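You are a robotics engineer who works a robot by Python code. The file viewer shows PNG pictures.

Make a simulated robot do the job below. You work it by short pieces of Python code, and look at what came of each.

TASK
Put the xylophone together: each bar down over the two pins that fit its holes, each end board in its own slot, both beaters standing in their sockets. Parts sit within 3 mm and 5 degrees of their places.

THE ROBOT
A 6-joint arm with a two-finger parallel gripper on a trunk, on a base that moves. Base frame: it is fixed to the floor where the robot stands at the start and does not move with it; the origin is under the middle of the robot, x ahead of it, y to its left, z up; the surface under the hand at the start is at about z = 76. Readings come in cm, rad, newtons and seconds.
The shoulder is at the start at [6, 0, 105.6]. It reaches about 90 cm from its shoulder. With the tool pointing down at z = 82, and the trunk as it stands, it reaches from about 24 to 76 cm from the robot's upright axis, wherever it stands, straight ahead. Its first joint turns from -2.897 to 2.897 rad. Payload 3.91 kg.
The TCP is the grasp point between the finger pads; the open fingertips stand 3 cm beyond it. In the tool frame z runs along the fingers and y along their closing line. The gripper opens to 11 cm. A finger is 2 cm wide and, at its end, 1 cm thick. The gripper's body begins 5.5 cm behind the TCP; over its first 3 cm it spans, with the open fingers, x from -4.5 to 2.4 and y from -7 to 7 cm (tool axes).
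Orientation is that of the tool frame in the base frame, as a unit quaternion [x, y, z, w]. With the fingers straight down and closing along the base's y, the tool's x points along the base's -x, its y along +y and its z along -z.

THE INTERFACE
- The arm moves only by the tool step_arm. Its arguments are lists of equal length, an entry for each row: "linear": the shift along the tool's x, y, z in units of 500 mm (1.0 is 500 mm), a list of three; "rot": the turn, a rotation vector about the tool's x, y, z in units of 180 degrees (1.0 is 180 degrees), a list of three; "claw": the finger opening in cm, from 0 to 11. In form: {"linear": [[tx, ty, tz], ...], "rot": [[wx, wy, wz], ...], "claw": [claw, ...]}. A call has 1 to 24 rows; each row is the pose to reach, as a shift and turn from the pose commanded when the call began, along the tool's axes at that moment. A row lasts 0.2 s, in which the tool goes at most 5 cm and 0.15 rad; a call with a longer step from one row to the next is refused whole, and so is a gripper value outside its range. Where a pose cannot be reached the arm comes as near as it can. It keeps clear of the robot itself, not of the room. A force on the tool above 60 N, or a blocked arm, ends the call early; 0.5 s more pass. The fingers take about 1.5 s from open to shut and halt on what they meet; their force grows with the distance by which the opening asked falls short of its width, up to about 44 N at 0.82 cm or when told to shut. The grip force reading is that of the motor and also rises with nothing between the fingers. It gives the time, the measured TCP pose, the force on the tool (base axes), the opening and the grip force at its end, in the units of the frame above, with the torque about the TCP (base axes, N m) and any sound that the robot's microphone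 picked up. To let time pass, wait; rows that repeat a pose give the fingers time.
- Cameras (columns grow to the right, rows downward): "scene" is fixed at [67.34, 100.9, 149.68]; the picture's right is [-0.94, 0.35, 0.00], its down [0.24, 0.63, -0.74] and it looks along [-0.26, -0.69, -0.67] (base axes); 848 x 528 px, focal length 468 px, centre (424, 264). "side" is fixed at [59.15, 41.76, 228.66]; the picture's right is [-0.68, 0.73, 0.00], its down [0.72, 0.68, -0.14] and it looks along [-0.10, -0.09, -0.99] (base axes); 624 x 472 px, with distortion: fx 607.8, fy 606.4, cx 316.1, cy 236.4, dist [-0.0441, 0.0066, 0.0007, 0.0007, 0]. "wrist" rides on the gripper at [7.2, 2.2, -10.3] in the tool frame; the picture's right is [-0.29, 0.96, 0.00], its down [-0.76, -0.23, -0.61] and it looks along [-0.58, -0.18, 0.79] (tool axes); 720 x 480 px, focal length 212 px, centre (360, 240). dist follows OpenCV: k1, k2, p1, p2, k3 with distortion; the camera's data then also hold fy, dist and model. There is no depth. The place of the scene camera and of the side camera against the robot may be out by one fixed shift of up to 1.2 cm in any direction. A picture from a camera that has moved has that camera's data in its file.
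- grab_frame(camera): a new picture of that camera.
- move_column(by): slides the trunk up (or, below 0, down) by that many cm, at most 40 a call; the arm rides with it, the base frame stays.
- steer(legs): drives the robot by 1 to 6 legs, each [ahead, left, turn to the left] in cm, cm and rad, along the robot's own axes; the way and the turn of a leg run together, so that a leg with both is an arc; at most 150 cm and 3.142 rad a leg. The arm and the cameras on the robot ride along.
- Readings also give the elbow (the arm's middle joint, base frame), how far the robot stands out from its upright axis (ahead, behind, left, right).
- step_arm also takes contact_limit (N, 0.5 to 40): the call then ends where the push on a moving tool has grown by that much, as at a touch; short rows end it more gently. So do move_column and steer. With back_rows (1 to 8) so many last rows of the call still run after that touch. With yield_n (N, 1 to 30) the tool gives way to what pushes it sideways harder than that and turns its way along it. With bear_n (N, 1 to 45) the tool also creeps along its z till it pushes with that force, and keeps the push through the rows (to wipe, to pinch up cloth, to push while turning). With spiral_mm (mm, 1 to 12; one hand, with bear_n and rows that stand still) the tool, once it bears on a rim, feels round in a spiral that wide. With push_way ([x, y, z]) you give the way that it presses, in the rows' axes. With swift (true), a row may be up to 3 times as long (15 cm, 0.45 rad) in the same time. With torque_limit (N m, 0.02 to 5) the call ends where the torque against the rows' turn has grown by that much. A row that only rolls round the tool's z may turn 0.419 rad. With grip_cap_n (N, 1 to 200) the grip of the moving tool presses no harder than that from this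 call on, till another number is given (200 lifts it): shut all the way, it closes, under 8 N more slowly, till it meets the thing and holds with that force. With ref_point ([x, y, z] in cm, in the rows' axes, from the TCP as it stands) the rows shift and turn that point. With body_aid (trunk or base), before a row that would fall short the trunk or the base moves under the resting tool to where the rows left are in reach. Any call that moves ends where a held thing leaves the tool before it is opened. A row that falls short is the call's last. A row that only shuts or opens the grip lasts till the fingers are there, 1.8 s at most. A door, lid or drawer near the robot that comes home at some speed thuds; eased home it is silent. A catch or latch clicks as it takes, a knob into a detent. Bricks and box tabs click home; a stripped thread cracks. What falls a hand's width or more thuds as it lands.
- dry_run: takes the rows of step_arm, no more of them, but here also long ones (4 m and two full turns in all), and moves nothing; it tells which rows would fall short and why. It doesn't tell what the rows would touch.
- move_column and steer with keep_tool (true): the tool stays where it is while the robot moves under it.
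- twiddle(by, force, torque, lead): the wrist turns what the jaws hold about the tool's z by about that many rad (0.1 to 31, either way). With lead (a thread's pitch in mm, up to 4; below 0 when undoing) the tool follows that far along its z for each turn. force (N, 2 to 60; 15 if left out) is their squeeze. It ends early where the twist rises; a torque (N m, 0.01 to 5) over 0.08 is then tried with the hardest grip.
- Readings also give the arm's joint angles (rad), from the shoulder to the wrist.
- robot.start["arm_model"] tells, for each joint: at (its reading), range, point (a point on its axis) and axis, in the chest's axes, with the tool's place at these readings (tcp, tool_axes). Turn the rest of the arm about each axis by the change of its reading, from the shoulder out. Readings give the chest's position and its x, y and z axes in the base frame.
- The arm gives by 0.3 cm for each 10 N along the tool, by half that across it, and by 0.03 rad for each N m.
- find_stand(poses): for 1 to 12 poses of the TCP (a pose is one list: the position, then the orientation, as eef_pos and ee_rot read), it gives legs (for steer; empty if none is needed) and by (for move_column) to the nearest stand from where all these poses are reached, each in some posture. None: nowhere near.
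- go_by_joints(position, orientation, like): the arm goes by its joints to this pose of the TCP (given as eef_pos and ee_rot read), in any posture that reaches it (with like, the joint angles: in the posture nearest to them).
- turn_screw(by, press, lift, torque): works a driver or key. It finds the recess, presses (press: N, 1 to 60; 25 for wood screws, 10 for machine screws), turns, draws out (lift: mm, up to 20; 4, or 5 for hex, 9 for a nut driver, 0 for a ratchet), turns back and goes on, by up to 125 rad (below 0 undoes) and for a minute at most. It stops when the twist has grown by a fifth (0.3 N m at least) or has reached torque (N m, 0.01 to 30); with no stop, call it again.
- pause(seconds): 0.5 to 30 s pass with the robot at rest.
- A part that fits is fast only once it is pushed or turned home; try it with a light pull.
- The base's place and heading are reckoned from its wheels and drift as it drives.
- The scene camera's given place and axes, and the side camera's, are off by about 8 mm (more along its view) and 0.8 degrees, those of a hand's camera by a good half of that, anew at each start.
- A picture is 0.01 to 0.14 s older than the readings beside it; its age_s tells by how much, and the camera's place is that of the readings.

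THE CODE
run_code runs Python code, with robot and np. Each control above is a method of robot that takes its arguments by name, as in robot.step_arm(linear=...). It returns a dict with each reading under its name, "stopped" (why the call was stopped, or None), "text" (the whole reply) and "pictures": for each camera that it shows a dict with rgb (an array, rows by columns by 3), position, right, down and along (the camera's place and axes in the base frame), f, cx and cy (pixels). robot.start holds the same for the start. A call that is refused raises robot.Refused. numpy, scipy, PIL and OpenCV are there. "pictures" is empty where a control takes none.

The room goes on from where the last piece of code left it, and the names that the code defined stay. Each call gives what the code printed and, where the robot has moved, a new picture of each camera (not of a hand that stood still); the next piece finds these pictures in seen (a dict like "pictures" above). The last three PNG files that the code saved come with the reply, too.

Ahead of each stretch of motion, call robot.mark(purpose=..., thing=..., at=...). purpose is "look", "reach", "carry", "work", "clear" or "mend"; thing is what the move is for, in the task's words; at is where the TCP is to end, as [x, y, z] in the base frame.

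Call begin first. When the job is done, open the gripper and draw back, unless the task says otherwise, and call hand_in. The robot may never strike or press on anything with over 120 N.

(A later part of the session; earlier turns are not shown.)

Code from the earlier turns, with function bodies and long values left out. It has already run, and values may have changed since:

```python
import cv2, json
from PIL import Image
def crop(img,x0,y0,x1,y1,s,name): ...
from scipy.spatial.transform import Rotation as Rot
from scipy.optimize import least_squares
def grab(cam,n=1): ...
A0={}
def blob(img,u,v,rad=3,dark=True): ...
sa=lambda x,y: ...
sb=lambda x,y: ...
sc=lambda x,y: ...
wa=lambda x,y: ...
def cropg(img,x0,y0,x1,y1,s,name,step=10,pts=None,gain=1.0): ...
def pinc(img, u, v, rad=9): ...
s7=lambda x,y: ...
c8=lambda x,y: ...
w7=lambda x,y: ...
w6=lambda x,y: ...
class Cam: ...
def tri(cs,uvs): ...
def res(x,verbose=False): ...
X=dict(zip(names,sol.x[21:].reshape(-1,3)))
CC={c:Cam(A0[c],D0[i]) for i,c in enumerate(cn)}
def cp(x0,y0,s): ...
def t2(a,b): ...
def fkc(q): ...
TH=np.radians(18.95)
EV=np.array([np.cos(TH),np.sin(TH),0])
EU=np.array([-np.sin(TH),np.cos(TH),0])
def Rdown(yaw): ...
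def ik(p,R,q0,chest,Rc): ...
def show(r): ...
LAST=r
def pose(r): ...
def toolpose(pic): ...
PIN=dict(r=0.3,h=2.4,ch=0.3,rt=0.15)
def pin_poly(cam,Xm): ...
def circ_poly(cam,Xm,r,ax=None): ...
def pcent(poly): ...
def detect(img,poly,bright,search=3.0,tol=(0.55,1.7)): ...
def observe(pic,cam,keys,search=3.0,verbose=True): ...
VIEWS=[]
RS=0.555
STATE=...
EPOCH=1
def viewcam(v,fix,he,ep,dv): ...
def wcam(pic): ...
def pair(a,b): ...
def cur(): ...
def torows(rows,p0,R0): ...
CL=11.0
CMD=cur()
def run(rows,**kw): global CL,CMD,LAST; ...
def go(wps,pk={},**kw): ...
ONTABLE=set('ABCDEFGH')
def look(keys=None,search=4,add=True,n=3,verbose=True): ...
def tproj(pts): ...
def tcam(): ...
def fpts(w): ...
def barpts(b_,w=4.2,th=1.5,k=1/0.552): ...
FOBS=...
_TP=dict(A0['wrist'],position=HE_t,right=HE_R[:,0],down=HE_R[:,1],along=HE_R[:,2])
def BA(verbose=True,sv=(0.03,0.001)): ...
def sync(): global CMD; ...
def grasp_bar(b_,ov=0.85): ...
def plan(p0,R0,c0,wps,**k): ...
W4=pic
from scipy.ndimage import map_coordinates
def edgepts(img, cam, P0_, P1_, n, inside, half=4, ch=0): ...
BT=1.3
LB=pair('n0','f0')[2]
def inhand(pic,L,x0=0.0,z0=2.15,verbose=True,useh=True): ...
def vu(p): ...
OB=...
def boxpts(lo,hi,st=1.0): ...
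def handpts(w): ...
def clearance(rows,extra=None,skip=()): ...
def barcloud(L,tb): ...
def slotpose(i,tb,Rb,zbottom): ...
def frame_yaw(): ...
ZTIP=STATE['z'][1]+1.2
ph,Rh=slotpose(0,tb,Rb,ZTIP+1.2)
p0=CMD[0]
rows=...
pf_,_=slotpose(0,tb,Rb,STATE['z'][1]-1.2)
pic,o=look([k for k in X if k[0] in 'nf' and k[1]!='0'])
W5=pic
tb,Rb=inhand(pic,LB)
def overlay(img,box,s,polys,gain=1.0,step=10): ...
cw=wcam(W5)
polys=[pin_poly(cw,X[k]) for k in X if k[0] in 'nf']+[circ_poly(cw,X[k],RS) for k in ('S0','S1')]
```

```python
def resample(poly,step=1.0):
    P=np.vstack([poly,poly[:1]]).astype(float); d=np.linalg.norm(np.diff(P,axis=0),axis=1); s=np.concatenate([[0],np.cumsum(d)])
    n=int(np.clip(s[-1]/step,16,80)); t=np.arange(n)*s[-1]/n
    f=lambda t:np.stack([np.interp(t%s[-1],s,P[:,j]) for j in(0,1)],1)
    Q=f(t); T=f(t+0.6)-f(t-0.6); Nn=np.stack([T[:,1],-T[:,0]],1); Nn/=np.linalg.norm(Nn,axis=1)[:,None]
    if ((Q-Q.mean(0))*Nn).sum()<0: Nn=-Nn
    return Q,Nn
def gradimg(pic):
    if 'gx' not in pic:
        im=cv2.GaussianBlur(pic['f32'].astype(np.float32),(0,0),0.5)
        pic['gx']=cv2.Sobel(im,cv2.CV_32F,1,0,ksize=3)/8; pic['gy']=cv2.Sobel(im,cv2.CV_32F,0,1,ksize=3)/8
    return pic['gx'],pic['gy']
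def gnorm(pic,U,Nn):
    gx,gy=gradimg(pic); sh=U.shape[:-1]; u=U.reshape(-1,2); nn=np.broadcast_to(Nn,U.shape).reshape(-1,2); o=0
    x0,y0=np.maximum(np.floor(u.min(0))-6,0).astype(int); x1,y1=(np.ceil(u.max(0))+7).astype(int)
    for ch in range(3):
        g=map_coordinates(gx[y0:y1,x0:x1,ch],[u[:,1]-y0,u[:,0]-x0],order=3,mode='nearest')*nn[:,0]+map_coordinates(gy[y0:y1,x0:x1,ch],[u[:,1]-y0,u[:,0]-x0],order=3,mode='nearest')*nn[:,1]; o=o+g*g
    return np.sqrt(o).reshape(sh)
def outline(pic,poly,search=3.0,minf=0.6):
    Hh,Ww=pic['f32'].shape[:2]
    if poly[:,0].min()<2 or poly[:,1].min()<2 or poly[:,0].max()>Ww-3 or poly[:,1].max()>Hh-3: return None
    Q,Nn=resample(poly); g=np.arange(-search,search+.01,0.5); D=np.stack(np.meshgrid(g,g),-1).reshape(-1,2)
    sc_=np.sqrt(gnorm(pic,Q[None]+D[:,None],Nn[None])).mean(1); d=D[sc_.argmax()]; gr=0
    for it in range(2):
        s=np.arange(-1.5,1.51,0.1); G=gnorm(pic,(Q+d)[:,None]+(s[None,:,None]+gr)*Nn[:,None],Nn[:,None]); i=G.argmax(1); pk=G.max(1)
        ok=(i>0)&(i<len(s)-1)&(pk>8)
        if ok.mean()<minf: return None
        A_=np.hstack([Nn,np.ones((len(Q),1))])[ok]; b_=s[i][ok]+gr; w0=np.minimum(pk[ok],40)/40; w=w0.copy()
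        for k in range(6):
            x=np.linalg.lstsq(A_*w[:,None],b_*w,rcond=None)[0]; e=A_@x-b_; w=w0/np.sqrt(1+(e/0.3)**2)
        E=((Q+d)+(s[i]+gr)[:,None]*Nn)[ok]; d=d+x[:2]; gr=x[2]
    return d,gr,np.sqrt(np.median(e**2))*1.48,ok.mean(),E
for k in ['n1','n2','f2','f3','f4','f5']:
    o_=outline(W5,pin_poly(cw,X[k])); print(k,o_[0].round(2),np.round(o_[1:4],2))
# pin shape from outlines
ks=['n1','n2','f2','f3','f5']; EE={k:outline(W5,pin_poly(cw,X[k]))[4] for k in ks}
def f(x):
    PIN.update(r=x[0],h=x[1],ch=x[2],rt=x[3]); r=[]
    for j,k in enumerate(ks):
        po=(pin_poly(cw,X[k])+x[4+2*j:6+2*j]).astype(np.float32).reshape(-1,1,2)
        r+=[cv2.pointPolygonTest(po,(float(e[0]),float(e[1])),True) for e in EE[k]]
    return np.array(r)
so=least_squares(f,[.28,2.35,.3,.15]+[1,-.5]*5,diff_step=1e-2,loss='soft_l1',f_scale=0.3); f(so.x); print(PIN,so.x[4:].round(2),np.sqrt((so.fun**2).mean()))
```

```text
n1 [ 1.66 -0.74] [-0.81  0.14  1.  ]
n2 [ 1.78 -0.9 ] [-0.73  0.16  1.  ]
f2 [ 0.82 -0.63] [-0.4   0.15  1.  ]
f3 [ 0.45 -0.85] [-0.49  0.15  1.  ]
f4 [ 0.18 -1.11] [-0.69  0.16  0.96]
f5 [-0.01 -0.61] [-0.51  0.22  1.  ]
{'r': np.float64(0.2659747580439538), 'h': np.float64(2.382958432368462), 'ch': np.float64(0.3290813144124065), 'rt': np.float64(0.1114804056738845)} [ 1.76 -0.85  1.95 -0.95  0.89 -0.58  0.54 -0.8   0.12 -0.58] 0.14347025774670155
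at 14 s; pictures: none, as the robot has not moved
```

```python
PIN.update(r=0.268,h=2.385,ch=0.33,rt=0.112); RH=0.34; RS=0.555
def model_poly(cam,k):
    if k[0] in 'nf': return pin_poly(cam,X[k])
    if k[0] in 'ABCDEFGH': return circ_poly(cam,X[k],RH)
    if k[0]=='S': return circ_poly(cam,X[k],RS)
_observe0=observe
def observe2(pic,cam,keys,search=3.0,verbose=True,polyf=model_poly,occl=None):
    o={}; info=[]
    for k in keys:
        if k[0] not in 'nfSABCDEFGH' or ((X[k]-cam.t)@cam.R)[2]<3: continue
        poly=polyf(cam,k)
        if poly is None: continue
        if occl is not None:
            q=np.round(poly).astype(int)
            if q.min()<0 or q[:,0].max()>719 or q[:,1].max()>479 or occl[q[:,1],q[:,0]].any(): continue
        if pcent(poly)[1]<14:
            d=_observe0(pic,cam,[k],search,False)
            if k in d: o[k]=d[k]; info.append(f"{k}:{(o[k]-cam.proj(X[k])).round(1)}b")
            continue
        t=outline(pic,poly,search,0.8)
        if t is None or abs(t[1])>0.6 or t[2]>0.35: continue
        o[k]=cam.proj(X[k])+t[0]; info.append(f"{k}:{t[0].round(1)} g{t[1]:.1f}")
    if verbose: print('; '.join(info))
    return o
def occmask(w,bar=None):
    m=np.zeros((480,720),np.uint8); tc=tcam()
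    cv2.fillPoly(m,[np.array([(60,480),(148,368),(186,310),(520,240),(570,255),(582,312),(720,420),(720,480)])],1)
    for s in(-1,1):
        for lo,hi in (((-1.05,w/2,0),(1.05,w/2+1.15,3)),((-1.05,w/2,-5.5),(1.05,w/2+1.75,1.2))):
            P=np.array([(x,s*y,z) for x in(lo[0],hi[0]) for y in(lo[1],hi[1]) for z in(lo[2],hi[2])]); cv2.fillConvexPoly(m,cv2.convexHull(tc.proj(P).round().astype(np.int32)),1)
    if bar is not None: cv2.fillConvexPoly(m,cv2.convexHull(tc.proj(bar).round().astype(np.int32)),1)
    return cv2.dilate(m,np.ones((3,3),np.uint8))
def heldbox(L,tb): return np.array([(x,y,z) for x in(-L/1.104,L/1.104) for y in(-2.12,2.12) for z in(0,1.3)])+tb
for v in VIEWS:
    c=viewcam(v,STATE['fix'],STATE['he'],STATE['ep'],v.get('dv',np.zeros(6)))
    ks=[k for k in v['obs'] if k[0] not in 'LM']
    o=observe2(v['pic'],c,ks,1.5,False) if v['cam']=='wrist' else _observe0(v['pic'],c,ks,1.5,False)
    print(v['cam'],len(ks),len(o)); 
    for k in ks:
        if k in o: v['obs'][k]=o[k]
        else: v['obs'].pop(k)
o=observe2(W5,wcam(W5),[k for k in X if k[0] in 'nfS'],3,occl=occmask(4.12,heldbox(LB,tb)))
VIEWS.append(dict(cam='wrist',pic=W5,obs=o,epoch=1))
import inspect
def BA(verbose=1,sv=(0.06,0.002)):
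    keys=sorted({k for v in VIEWS for k in v['obs']}); ki={k:i for i,k in enumerate(keys)}
    eps=sorted({v['epoch'] for v in VIEWS if v['cam']=='wrist'}-{EPOCH}); wv=[i for i,v in enumerate(VIEWS) if v['cam']=='wrist']
    x0=np.concatenate([STATE['fix']['side'],STATE['fix']['scene'],STATE['he'],STATE['z'],STATE['fg']]+[STATE['ep'].get(e,np.zeros(3)) for e in eps]+[VIEWS[i].get('dv',np.zeros(6)) for i in wv]+[X[k] for k in keys])
    grp=np.array([0 if k[0] in 'ABCDEFGH' else 1 if k[0] in 'nf' else 2 if k[0] in 'LM' else 3 if k[0]=='S' else -1 for k in keys])
    idx=[(np.array([ki[k] for k in v['obs']]),np.array(list(v['obs'].values())),np.array([0.4 if k[0] in 'LM' else 0.2 if k[0] in 'nf' else 0.13 if k[0] in 'ABCDEFGHS' else 0.4 for k in v['obs']])) for v in VIEWS]
    FO=np.array([f_[:3] for f_ in FOBS],float); FU=np.array([f_[3] for f_ in FOBS])
    ni=[ki[f'n{i}'] for i in range(8)]; fi=[ki[f'f{i}'] for i in range(8)]
    def unpack(x):
        fix={'side':x[:6],'scene':x[6:12]}; he=x[12:18]; z=x[18:22]; fg=x[22:25]; n=25
        ep={e:x[n+3*j:n+3*j+3] for j,e in enumerate(eps)}; n+=3*len(eps)
        dv={i:x[n+6*j:n+6*j+6] for j,i in enumerate(wv)}; n+=6*len(wv)
        return fix,he,z,fg,ep,dv,x[n:].reshape(-1,3)
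    def f(x,rep=False):
        fix,he,z,fg,ep,dv,P=unpack(x); r=[]
        for i,v in enumerate(VIEWS):
            c=viewcam(v,fix,he,ep,dv.get(i)); e=c.proj(P[idx[i][0]])-idx[i][1]; r.append((e/idx[i][2][:,None]).ravel())
            if rep and i>=len(VIEWS)-verbose:
                print(i,v['cam'],len(e),'rms',np.sqrt((e**2).mean()).round(2),[ (k,ee.round(1).tolist()) for k,ee in zip(v['obs'],e) if np.abs(ee).max()>0.6], dv[i].round(4) if i in dv else '')
        e=Cam(_TP,he).proj(np.stack([FO[:,1]*fg[2],FO[:,2]*(FO[:,0]+fg[0])/2,0*FO[:,0]+fg[1]],1))-FU; r.append(e.ravel()/0.4)
        r.append((fg-[0.35,3,1])/[0.2,0.12,0.06])
        r.append(((P[:,2]-z[grp])/0.01)[grp>=0])
        for ii in (ni,fi): r.append((np.diff(P[ii,:2],2,axis=0)/0.005).ravel())
        ax=(P[ni[7]]+P[fi[7]]-P[ni[0]]-P[fi[0]]); ax/=np.linalg.norm(ax); r.append(np.array([(P[fi[j]]-P[ni[j]])@ax/0.005 for j in(0,7)]))
        for c in fix: r+= [fix[c][:3]/1.0,fix[c][3:]/0.012]
        r+=[he[:3]/0.3,he[3:]/0.006]
        for e in ep: r.append(ep[e]/[2,2,.03])
        for i in dv: r+=[dv[i][:3]/sv[0],dv[i][3:]/sv[1]]
        return np.concatenate(r)
    s=least_squares(f,x0,loss='soft_l1',f_scale=2.0,x_scale='jac',max_nfev=20)
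    fix,he,z,fg,ep,dv,P=unpack(s.x)
    STATE.update(fix=fix,he=he,z=z,ep=ep,fg=fg)
    for i in dv: VIEWS[i]['dv']=dv[i]
    for k in keys: X[k]=P[ki[k]].copy()
    if verbose:
        f(s.x,True); print('he',he.round(4),'z',z.round(2),'fg',fg.round(2),'ep',{e:v.round(4).tolist() for e,v in ep.items()})
    for c in fix: CC[c]=Cam(A0[c],fix[c])
BA(9)
def viewtool(v):
    c=viewcam(v,STATE['fix'],STATE['he'],STATE['ep'],v['dv']); tc=tcam(); R=c.R@tc.R.T; return c.t-R@tc.t,R
def holeerr(i,p,R,tb,Rb,L):
    out=[]
    for s,k in((1,f'n{i}'),(-1,f'f{i}')):
        h=p+R@(tb+Rb@np.array([s*L/2,0,BT])); out.append(vu(h-X[k]-[0,0,PIN['h']/2]).round(3))
    return out
LB=pair('n0','f0')[2]; tb,Rb=inhand(W5,LB); pv,Rv=viewtool(VIEWS[-1])
print('pitch',np.linalg.norm(pair('n7','f7')[0]-pair('n0','f0')[0])/7,LB,pair('B0','B1')[2])
print('hole - pin tip (v,u,z)',holeerr(0,pv,Rv,tb,Rb,LB))
for c in('side','scene'):
    pc,_=grab(c,3); 
    for s in(1,-1):
        h=pv+Rv@(tb+Rb@np.array([s*LB/2,0,0])); poly=circ_poly(CC[c],h,RH); d=detect(pc['f32'],poly,False,2)
        print(c,s,None if d is None else (d[0]-pcent(poly)[0]).round(2))
```

```text
side 31 31
scene 34 34
wrist 23 23
wrist 23 23
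wrist 6 6
wrist 3 3
wrist 4 4
S0:[ 0.7 -0.4] g-0.2; S1:[ 0.2 -0.3] g-0.2; n1:[ 1.8 -0.8] g-0.1; n2:[ 2. -1.] g0.0; f2:[ 0.9 -0.6] g-0.0; f3:[ 0.5 -0.8] g-0.0; f4:[ 0.4 -1. ] g-0.2; f5:[ 0.1 -0.6] g0.0
0 side 39 rms 0.1 [] 
1 scene 42 rms 0.13 [('Mfi', [-0.6, -0.0])] 
2 wrist 29 rms 0.1 [] [ 0.0006  0.0109 -0.0147  0.      0.0001  0.0001]
3 wrist 29 rms 0.09 [] [ 0.0116  0.0191  0.0027  0.0004 -0.0004 -0.0009]
4 wrist 6 rms 0.03 [] [ 0.0164 -0.0143  0.0369 -0.0005 -0.0002  0.002 ]
5 wrist 3 rms 0.04 [] [-0.0222 -0.0288 -0.0398 -0.001   0.0001  0.0009]
6 wrist 4 rms 0.02 [] [ 0.0535  0.027   0.0429  0.0011 -0.001  -0.0009]
7 wrist 8 rms 0.09 [] [-0.0632  0.0199 -0.0021 -0.0005  0.0011  0.0003]
he [ 0.2608 -0.0137  0.2739  0.0005  0.0003  0.0021] z [77.38 86.54 85.01 80.6 ] fg [0.2  2.95 0.98] ep {0: [-0.2186, -0.0165, 0.0024]}
inhand [ 7.3400e-02  1.5400e-02  2.0633e+00 -3.0000e-03  9.0000e-04] edges [40, 29] holes [(1, [307.3, 82.29], 1.01)] rms 0.46 hole res [ 0.16 -0.04]
pitch 4.79988985925371 14.881098341940621 14.886207249637247
hole - pin tip (v,u,z) [array([ 0.213, -0.081,  1.115]), array([ 0.212, -0.036,  1.213])]
side 1 [0.09 0.04]
side -1 [-0.06  0.21]
scene 1 None
scene -1 [-0.05  0.53]
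at 14 s; pictures: none, as the robot has not moved
```

```python
def localize(bar=None,extra=(),w=None,verbose=True,add=False,search=3):
    pic,_=grab('wrist',3); occ=occmask(LAST['grip_width'] if w is None else w,bar)
    keys=[k for k in X if (k[0] in 'nf' and int(k[1]) not in PLACED and k not in HIDE) or (k[0]=='S' and k not in HIDE) or k[0] in ONTABLE]
    o=observe2(pic,wcam(pic),keys,search,verbose,occl=occ)
    v=dict(cam='wrist',pic=pic,obs=o,epoch=EPOCH); P=np.array([X[k] for k in o]).reshape(-1,3); U=np.array(list(o.values())).reshape(-1,2)
    def f(d): return np.concatenate([((viewcam(v,None,STATE['he'],None,d).proj(P)-U)/0.2).ravel(),d[:3]/0.07,d[3:]/0.002])
    so=least_squares(f,np.zeros(6),loss='soft_l1',f_scale=1.5); v['dv']=so.x
    e=so.fun[:-6].reshape(-1,2)*.2
    for k,ee in zip(list(o),e):
        if np.abs(ee).max()>0.9: o.pop(k); print('outlier',k,ee.round(1))
    if add and len(o)>=3: VIEWS.append(v)
    p,R=viewtool(v); print('loc n',len(e),'rms',np.sqrt((e**2).mean()).round(2) if len(e) else None,'dv',so.x.round(3),'p',p.round(2))
    return p,R,pic,v
PLACED=set(); HIDE=set(); ONTABLE.discard('B')
def rel(pv,Rv,wps,**pk):
    # plan from the true (seen) pose; rows are relative to it
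    global CMD
    CMD=(pv,Rv); return plan(pv,Rv,CL,wps,**pk)
ZTIP=STATE['z'][1]+PIN['h']/2; ZSEAT=STATE['z'][1]-PIN['h']/2
p1,R1=slotpose(0,tb,Rb,ZTIP+0.45); p2,_=slotpose(0,tb,Rb,ZTIP-0.05)
rows=rel(pv,Rv,[(p1,R1,None),(p2,R1,None)],vmax=0.5,rad=0.2,ease=1)
print(len(rows)); r=run(rows,contact_limit=5)
pv,Rv,pic,v=localize(heldbox(LB,tb),add=True); 
print('hole - pin tip (v,u,z)',holeerr(0,pv,Rv,tb,Rb,LB))
cropg(pic['rgb'],250,0,520,130,5,'a.png',step=20)
```

```text
4
t 14.7 pos [ 52.27 -20.07  90.99] err [-0.01 -0.1  -0.06] [-0.0002 -0.0054 -0.0051] F [2.3, 2.6, 0.5] M [0.04, -0.03, -0.04] grip 4.12 40.1
["joints allow a turn about the tool's z of: [3.84, -2.094]"]
C1:[-0.3  1.4]b; S0:[-0.5  1.5] g-0.2; S1:[-0.7  1.7] g-0.3; n1:[-0.7  2.5] g-0.2; n2:[-1.   2.8] g-0.1; f3:[-0.8  1.5] g-0.1; f4:[-1.1  1.6] g-0.3
loc n 7 rms 0.09 dv [ 0.044 -0.05  -0.032  0.002 -0.    -0.002] p [ 52.18 -20.04  90.97]
hole - pin tip (v,u,z) [array([-0.092, -0.013, -0.153]), array([-0.093, -0.064, -0.11 ])]
at 15 s; pictures: scene, wrist, side, a.png
```

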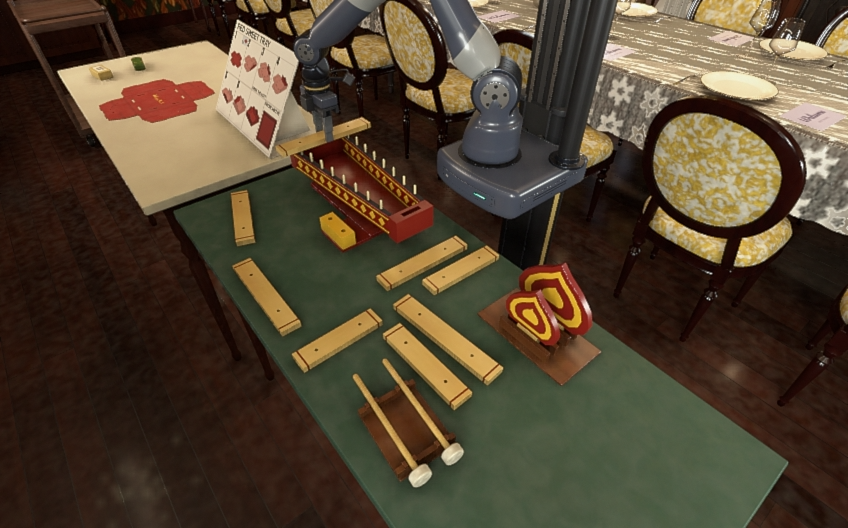

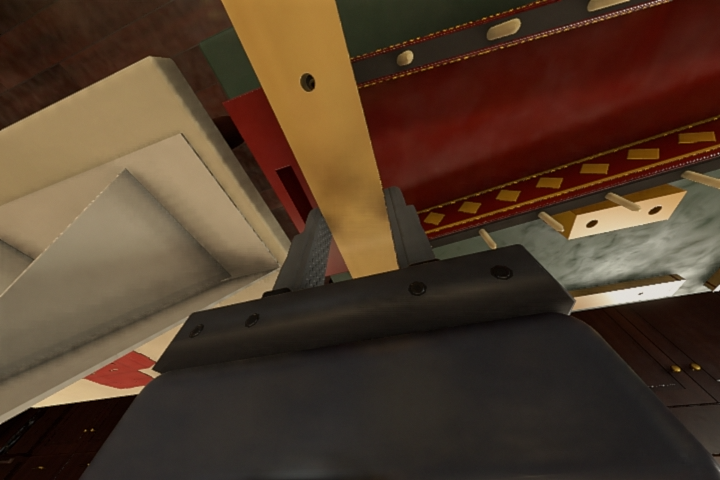

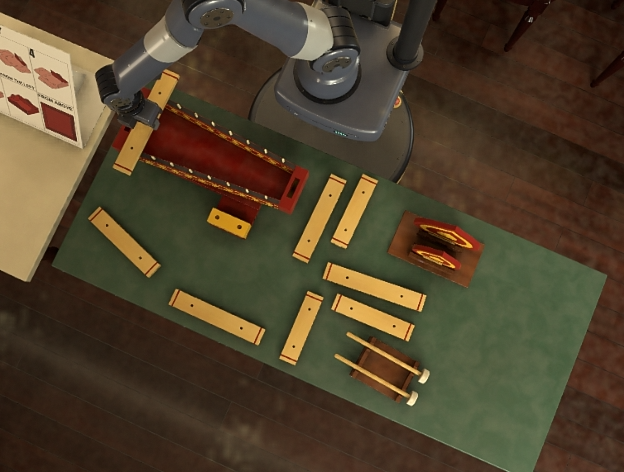

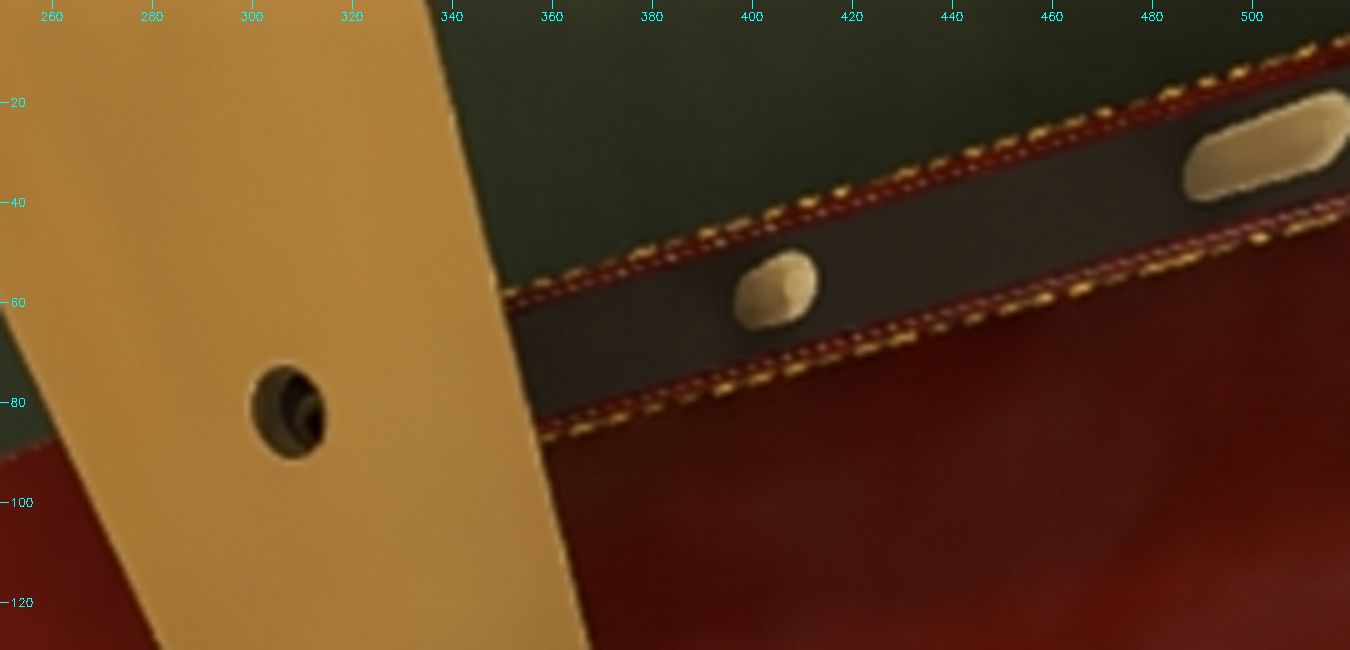

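```python
p1,R1=slotpose(0,tb,Rb,ZTIP-0.5); p2,_=slotpose(0,tb,Rb,ZSEAT-0.15)
rows=rel(pv,Rv,[(p1,R1,None),(p2,R1,None)],vmax=0.5,rad=0.1,ease=1)
print(len(rows)); r=run(rows,contact_limit=8)
pv,Rv,pic,v=localize(heldbox(LB,tb)); 
print('hole - pin tip (v,u,z)',holeerr(0,pv,Rv,tb,Rb,LB)); inhand(pic,LB,useh=False)
cropg(pic['rgb'],250,0,520,130,5,'a.png',step=20)
pc,_=grab('scene',3); cropg(pc['rgb'],260,100,400,190,9,'b.png')
```

```text
6
STOPPED stopped in row 6: the force on the tool changed by as much as was asked; the commanded pose now lies on the row's line, as far along as the tool got
t 16.8 pos [ 52.12 -19.9   88.72] err [0. 0. 0.] [0. 0. 0.] F [1.2, -0.2, -1.0] M [-0.01, -0.01, 0.05] grip 4.12 39.6
["joints allow a turn about the tool's z of: [3.84, -2.094]", "stopped in row 6: the force on the tool changed by as much as was asked; the commanded pose now lies on the row's line, as far along as the tool got"]
C1:[ 0.3 -1.2]b; S0:[ 0.1 -1.2] g-0.3; S1:[-0.3 -1.2] g-0.1; n1:[ 1.1 -1.5] g-0.2; n2:[ 0.5 -1.6] g-0.2; f3:[ 0.2 -1.7] g-0.2; f4:[-0.2 -1.9] g-0.4
loc n 7 rms 0.11 dv [-0.065  0.107 -0.052 -0.    -0.     0.001] p [ 52.17 -19.96  88.83]
hole - pin tip (v,u,z) [array([-0.079,  0.062, -2.295]), array([-0.079,  0.017, -2.256])]
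inhand [ 1.1550e-01  2.5400e-02  2.0128e+00 -9.3000e-03 -6.0000e-04] edges [40, 29] holes [] rms 0.25 hole res []
at 17 s; pictures: scene, wrist, side, a.png, b.png
```

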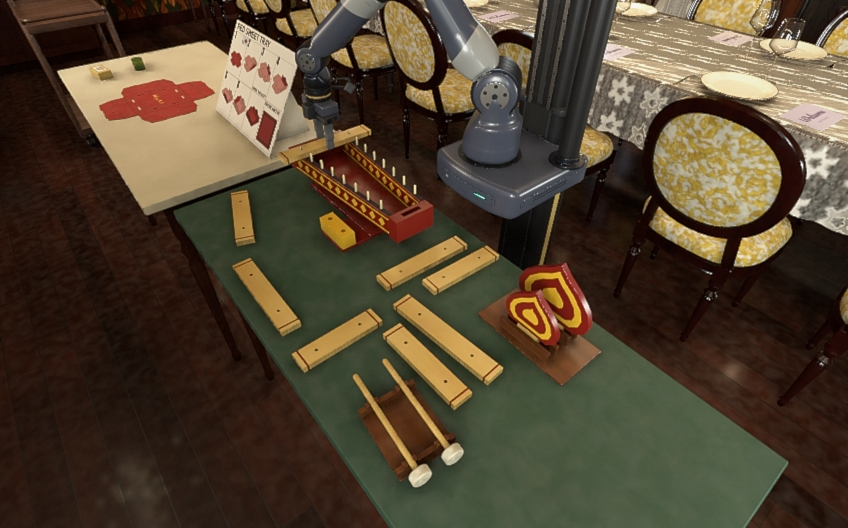

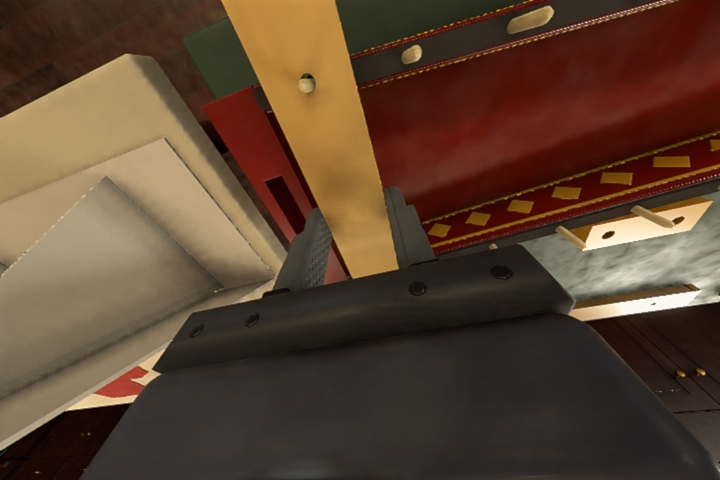

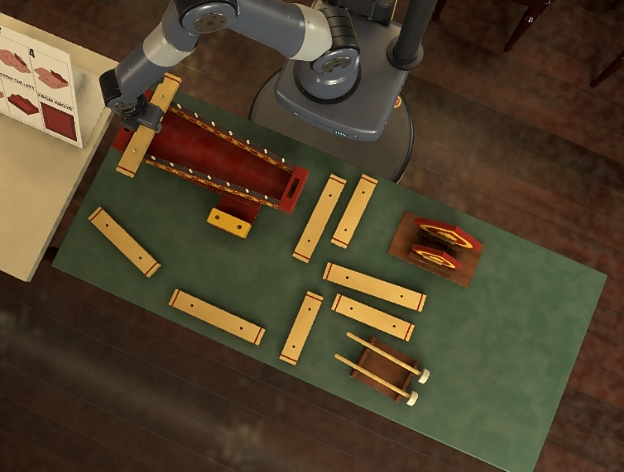

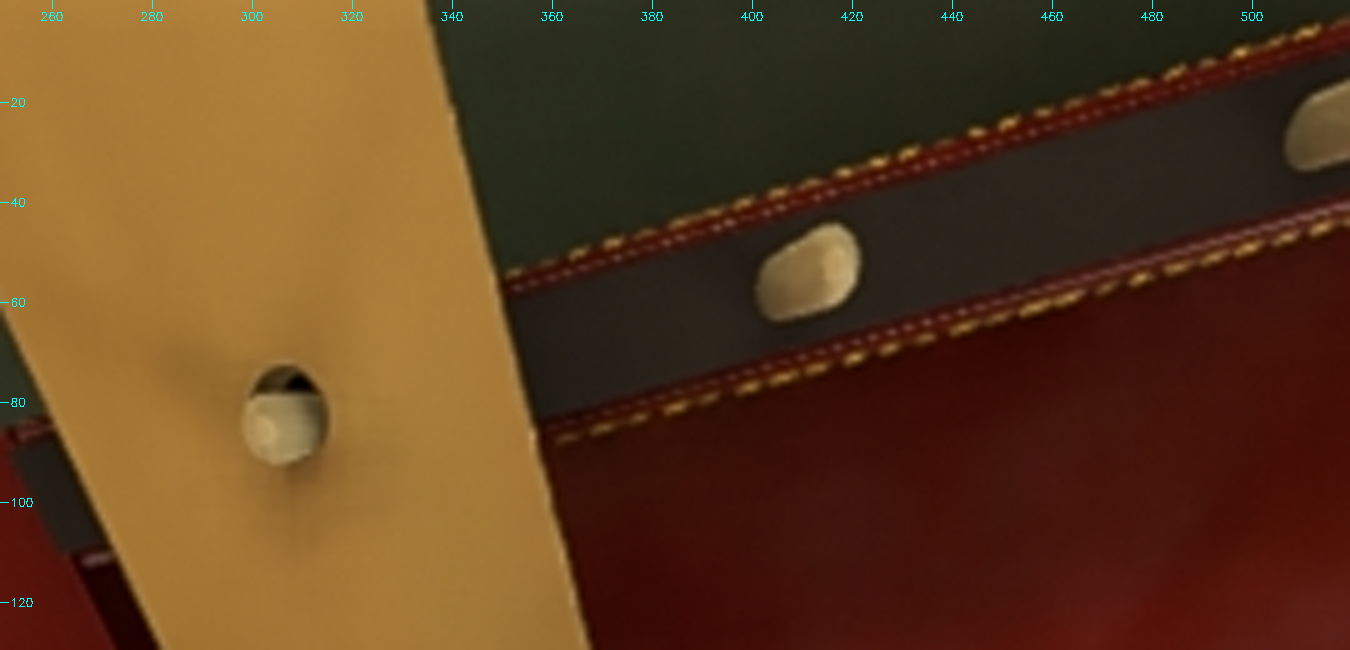

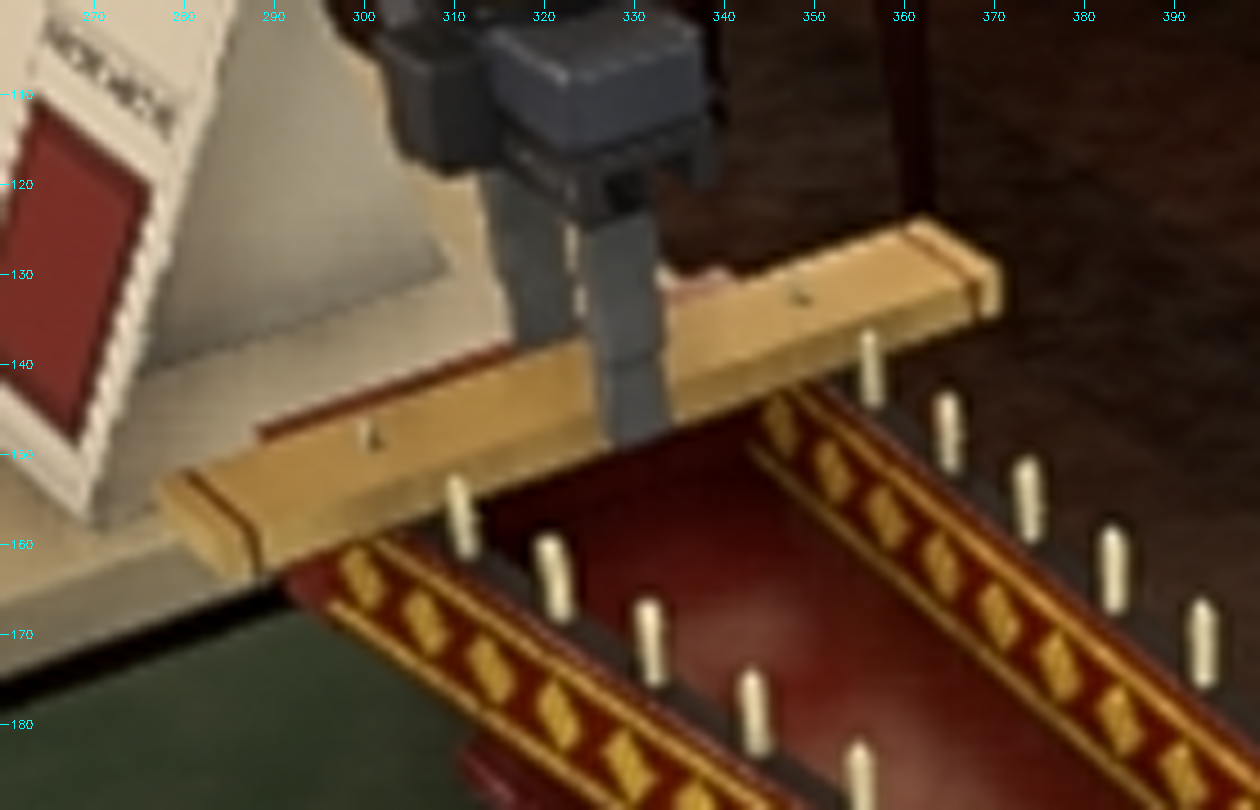

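```python
def bar_target(b_,ov=0.85):
    c,y,l=pair(b_+'0',b_+'1')
    while y-TH>np.radians(110): y-=np.pi
    while y-TH<np.radians(-70): y+=np.pi
    return np.array([c[0],c[1],c[2]-ov+STATE['fg'][1]]),Rdown(y)
NAME=dict(B='longest bar',G='second bar',C='third bar',E='fourth bar',A='fifth bar',H='sixth bar',F='seventh bar',D='shortest bar')
def leave_to(pv,Rv,prev,b_,mid=None,dry=False,hov=3.0,ov=0.85,op=5.4):
    global CMD,CL
    pg,Rg=bar_target(b_,ov)
    up=pv+[0,0,6.0]; d=pg-pv; d[2]=0
    wps=[(up,Rv,op)]+([(np.array(m,float),None,None) for m in mid] if mid else [])+[(np.array([pg[0],pg[1],max(pg[2]+hov+6,91)]),Rg,6.0),(pg+[0,0,hov],Rg,6.0)]
    rows=plan(pv,Rv,op,wps,vmax=4.4)
    print(len(rows),clearance([(pv,Rv,op)]+rows))
    if dry: return rows
    CMD=(pv,Rv)
    robot.mark(purpose="clear",thing=NAME[prev],at=up.round(2).tolist())
    robot.step_arm(linear=[[0,0,0]],rot=[[0,0,0]],claw=[op]); CL=op
    robot.mark(purpose="reach",thing=NAME[b_],at=pg.round(2).tolist())
    return run(rows)
rows=leave_to(pv,Rv,'B','C',dry=True)
for q in rows: print(vu(q[0]).round(1),round(q[2],1),end=' | ')
```

```text
16 {'frame': (0.4, 0), 'pins': (0.0, 0)}
[ 42.9 -35.8  90.3] 5.4 | [ 43.4 -35.3  94. ] 5.4 | [ 46.  -32.9  94.5] 5.4 | [ 49.1 -30.   94.2] 5.4 | [ 52.2 -27.   93.8] 5.4 | [ 55.4 -24.1  93.5] 5.4 | [ 58.5 -21.2  93.2] 5.4 | [ 61.6 -18.3  92.8] 5.4 | [ 64.7 -15.3  92.5] 6.0 | [ 67.9 -12.4  92.2] 6.0 | [71.  -9.5 91.8] 6.0 | [74.1 -6.5 91.5] 6.0 | [77.  -3.8 90.8] 6.0 | [78.5 -2.4 87.8] 6.0 | [78.6 -2.3 83.9] 6.0 | [78.6 -2.3 82.5] 6.0 |
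at 17 s; pictures: none, as the robot has not moved
```

```python
PLACED.add(0)
r=leave_to(pv,Rv,'B','C')
pv,Rv,pic,v=localize(add=True)
cropg(pic['rgb'],0,0,720,330,2,'a.png',step=20,pts=list(v['obs'].values()))
```

```text
16 {'frame': (0.4, 0), 'pins': (0.0, 0)}
t 21.7 pos [75.08 23.46 82.19] err [-0.02  0.13 -0.29] [0.0047 0.0051 0.0047] F [-0.5, 1.0, 0.2] M [0.02, 0.01, 0.02] grip 6.01 0.0
["joints allow a turn about the tool's z of: [4.538, -1.396]"]
C0:[-2.7  1.8] g-0.2; C1:[-1.5  0.7] g-0.4; E1:[-2.5  0.5] g-0.3; F1:[-2.4  0.4] g-0.1
loc n 4 rms 0.08 dv [ 0.143 -0.068 -0.037  0.     0.001  0.001] p [74.93 23.37 82.17]
at 22 s; pictures: scene, wrist, side, a.png
```

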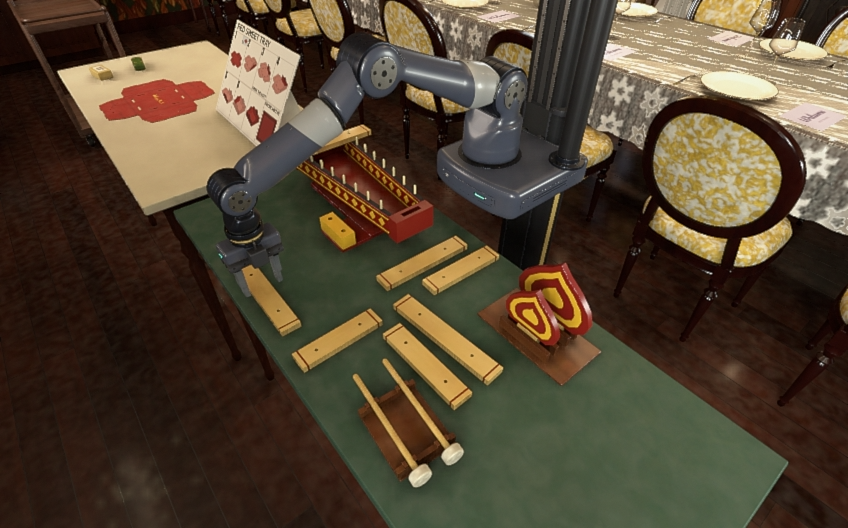

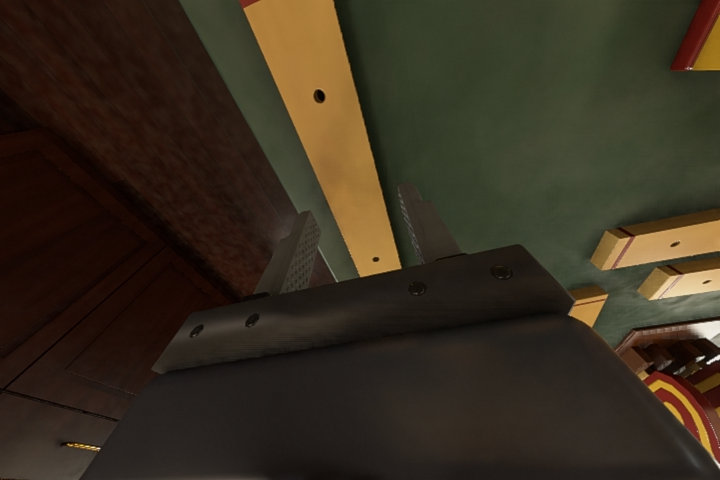

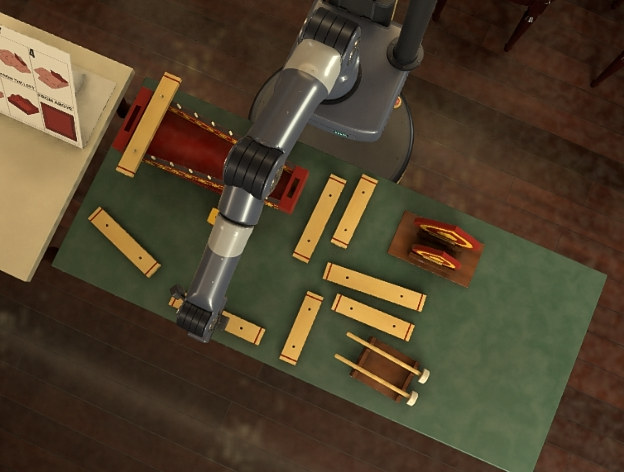

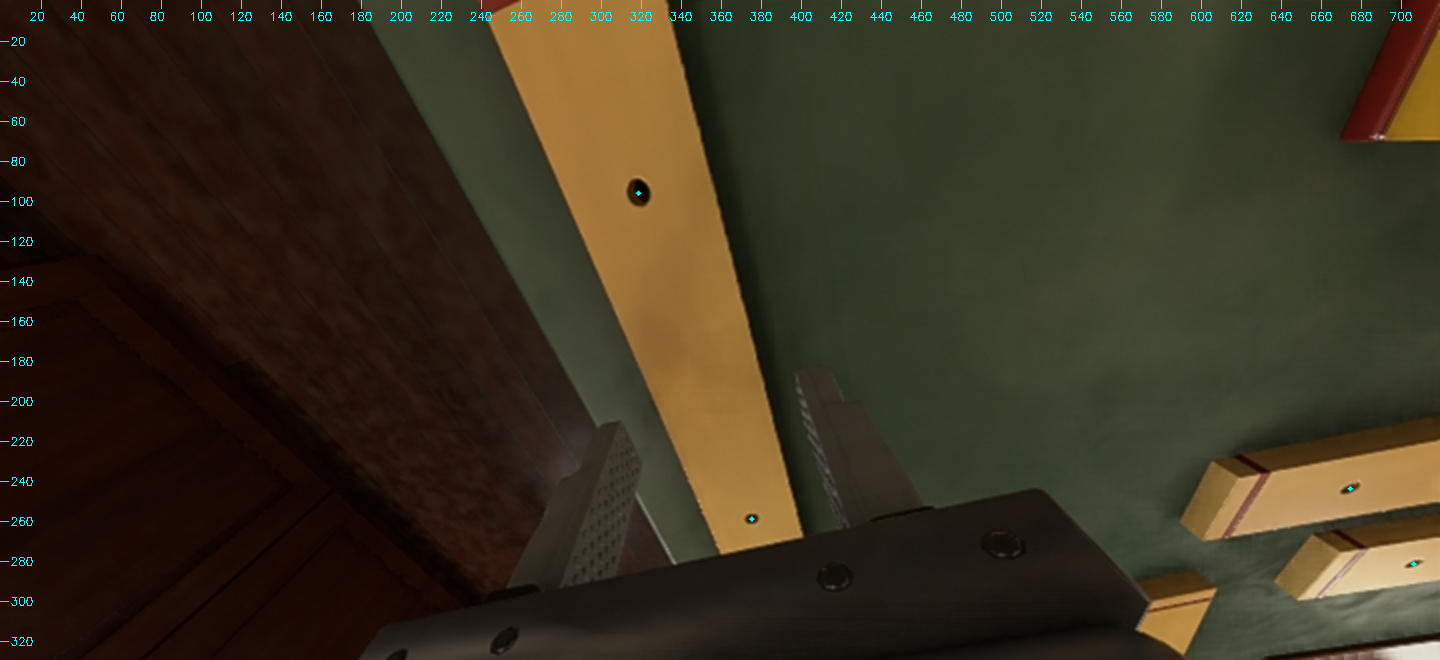

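```python
SLOT=dict(B=0,G=1,C=2,E=3,A=4,H=5,F=6,D=7)
def pick(b_,pv,Rv,ov=0.85,op=5.4):
    pg,Rg=bar_target(b_,ov)
    rows=rel(pv,Rv,[(pg,Rg,op)],vmax=1.6,ease=1)
    rows+=[(pg,Rg,3.2)]
    r=run(rows); ONTABLE.discard(b_)
    L=pair(f'n{SLOT[b_]}',f'f{SLOT[b_]}')[2]; pic,_=grab('wrist',3)
    tb,Rb=inhand(pic,L,z0=2.95-ov)
    return L,tb,Rb,pic
def carry(b_,L,tb,Rb,mid=None,dry=False,hov=0.8,lift=6.0):
    i=SLOT[b_]; ph,Rh=slotpose(i,tb,Rb,ZTIP+hov); p0,R0=CMD
    d=ph-p0; d[2]=0; n=np.linalg.norm(d)
    wps=[(p0+[0,0,lift],R0,None)]+([(np.array(m[0],float),m[1],None) for m in mid] if mid else [(np.array([*(p0+d/n*min(5,0.2*n))[:2],95.5]),None,None)])+[(ph+[0,0,3.2],Rh,None),(ph,Rh,None)]
    rows=plan(p0,R0,CL,wps,vmax=4.2); cl=clearance([(p0,R0,4.2)]+[(a,b,4.2) for a,b,c in rows],barcloud(L,tb)); print(len(rows),cl)
    if dry: return rows
    assert all(v[0]>=0.5 or v[1]==0 for v in cl.values())
    robot.mark(purpose="carry",thing=NAME[b_],at=slotpose(i,tb,Rb,ZSEAT)[0].round(2).tolist())
    run(rows)
    pv,Rv,pic,v=localize(heldbox(L,tb),add=True); tb,Rb=inhand(pic,L,x0=tb[0],z0=tb[2])
    print('hole - pin tip (v,u,z)',holeerr(i,pv,Rv,tb,Rb,L))
    cropg(pic['rgb'],120,0,720,330,2.5,'a.png',step=20,pts=list(v['obs'].values()))
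    return pv,Rv,tb,Rb
L,tb,Rb,pic=pick('C',pv,Rv)
assert abs(tb[0])<0.6 and abs(tb[1])<0.15 and 3.9<LAST['grip_width']<4.3
pv,Rv,tb,Rb=carry('C',L,tb,Rb)
```

```text
t 23.4 pos [75.11 23.36 79.64] err [0.01 0.04 0.16] [-0.0005 -0.0008 -0.0048] F [0.0, -0.1, 0.4] M [0.01, -0.02, 0.0] grip 4.11 39.7
["joints allow a turn about the tool's z of: [4.538, -1.396]"]
inhand [ 3.7000e-03  3.2000e-03  2.3986e+00 -2.0000e-03 -4.3000e-03] edges [40, 29] holes [(1, [314.46, 101.38], 1.04)] rms 0.36 hole res [ 0.25 -0.05]
16 {'frame': (3.1, 15), 'pins': (0.6, 15)}
t 27.1 pos [ 49.06 -10.91  92.45] err [-0.01  0.    0.22] [-0.0036 -0.0038 -0.001 ] F [0.8, -0.2, -1.3] M [-0.03, -0.02, -0.03] grip 4.11 39.4
["joints allow a turn about the tool's z of: [3.665, -2.269]"]
D0:[-2.1  1. ]b; D1:[-1.9  0.7]b; E1:[ 2.8 -2.3] g-0.1; S0:[-0.6  0.7] g-0.3; S1:[-1.   0.8] g-0.3; n1:[1.3 1.3] g-0.1; n3:[0.6 2.2] g-0.2; n4:[-0.2  2.8] g-0.1; n5:[-1.5  3.7] g-0.1; f1:[0.4 0.4] g-0.1; f4:[-0.4  0.6] g-0.2; f5:[-1.2  1. ] g-0.1; f6:[-1.8  1.3] g-0.1; f7:[-2.5  1.5] g-0.2
outlier E1 [-4.9  3.9]
loc n 14 rms 1.2 dv [-0.05  -0.049 -0.112 -0.     0.001 -0.002] p [ 48.96 -10.94  92.52]
inhand [ 0.0085  0.022   2.3454 -0.0042 -0.0053] edges [40, 29] holes [(1, [314.48, 101.26], 0.99)] rms 0.5 hole res [ 0.29 -0.05]
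hole - pin tip (v,u,z) [array([-0.108, -0.007,  1.096]), array([-0.108,  0.024,  1.165])]
at 27 s; pictures: scene, wrist, side, a.png
```

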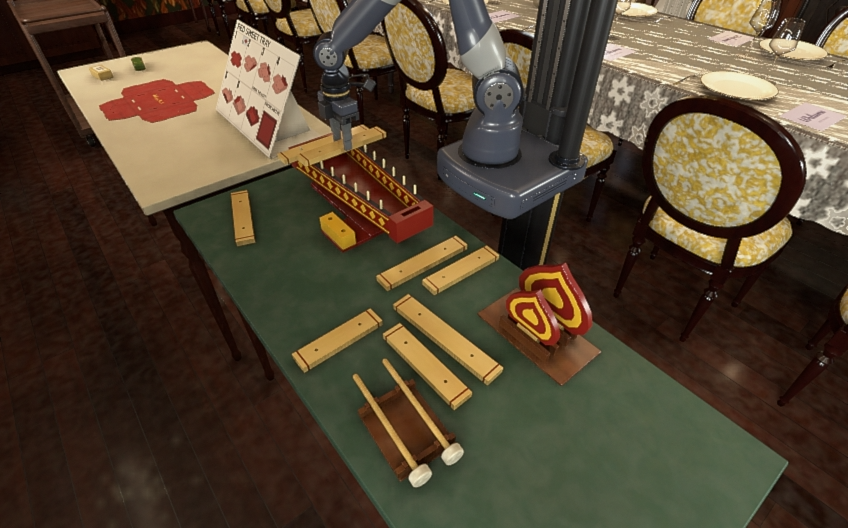

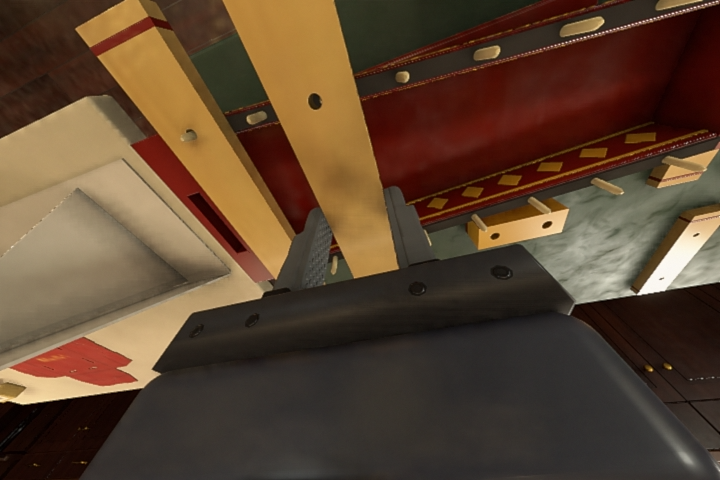

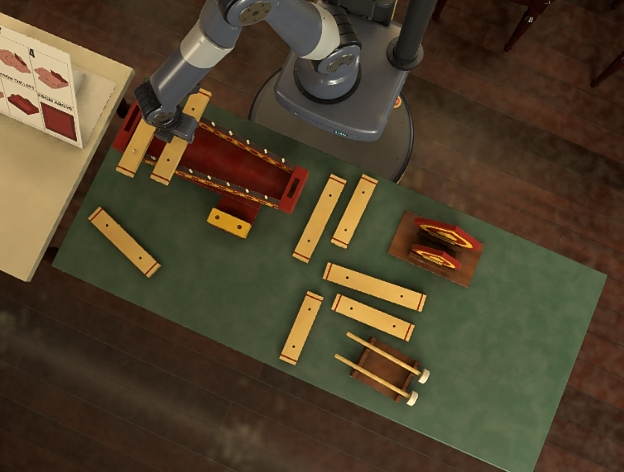

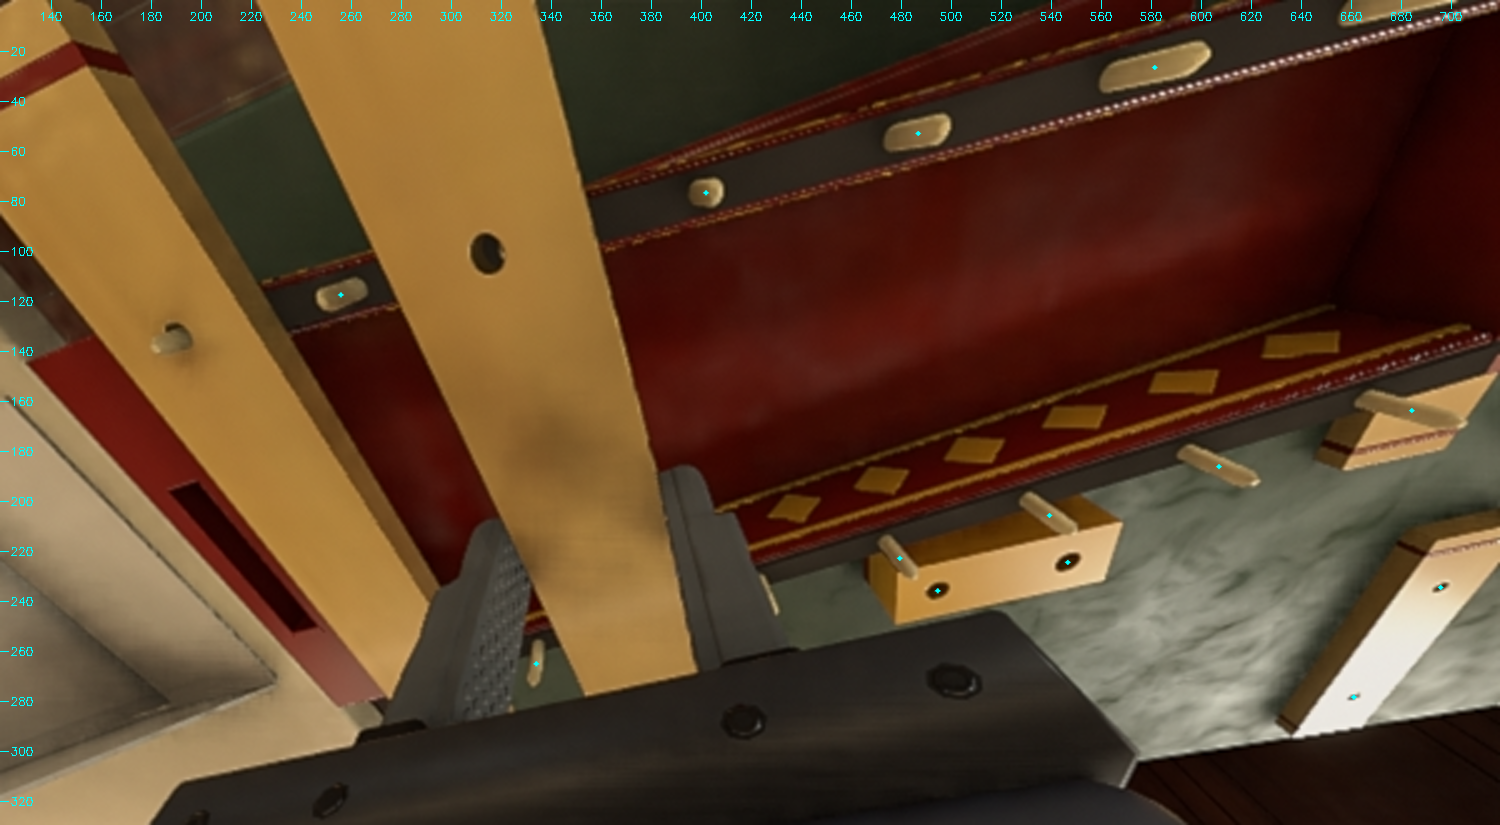

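```python
def insert(b_,pv,Rv,L,tb,Rb,zend=None,bias=(0,0),lim=8):
    i=SLOT[b_]; zend=ZSEAT-0.1 if zend is None else zend; bb=bias[0]*EV+bias[1]*EU
    p1,R1=slotpose(i,tb,Rb,ZTIP+0.3); p2,_=slotpose(i,tb,Rb,zend)
    rows=rel(pv,Rv,[(p1+bb,R1,None),(p2+bb,R1,None)],vmax=0.5,rad=0.2,ease=1)
    run(rows,contact_limit=lim)
    pv,Rv,pic,v=localize(heldbox(L,tb),verbose=False); t2_,R2_=inhand(pic,L,x0=tb[0],z0=tb[2],useh=False); t2_[0]=tb[0]
    e=holeerr(i,pv,Rv,t2_,R2_,L); print('hole - pin tip (v,u,z)',e,'seat at',round(-PIN['h'],2))
    c1=cropg(pic['rgb'],200,20,480,200,4,None,step=20)
    pc,_=grab('scene',3); u=CC['scene'].proj(pair(f'n{i}',f'f{i}')[0]).astype(int); c2=cropg(pc['rgb'],u[0]-70,u[1]-35,u[0]+70,u[1]+35,8,None)
    Image.fromarray(np.vstack([c1,c2])).save('a.png')
    return pv,Rv,e
pv,Rv,e=insert('C',pv,Rv,L,tb,Rb,bias=(0.02,0))
```

```text
t 29.1 pos [ 49.22 -10.73  89.04] err [0.12 0.18 0.15] [0.0005 0.0007 0.0009] F [-1.4, -0.1, 1.3] M [0.02, -0.03, 0.04] grip 4.11 39.7
["joints allow a turn about the tool's z of: [3.665, -2.269]"]
loc n 7 rms 0.19 dv [-0.072 -0.003 -0.125 -0.     0.    -0.002] p [ 49.15 -10.8   89.14]
inhand [ 3.0000e-04  1.8800e-02  2.3595e+00 -5.8000e-03 -5.0000e-03] edges [40, 29] holes [] rms 0.43 hole res []
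hole - pin tip (v,u,z) [array([ 0.095,  0.075, -2.262]), array([ 0.095,  0.106, -2.249])] seat at -2.38
at 29 s; pictures: scene, wrist, side, a.png
```

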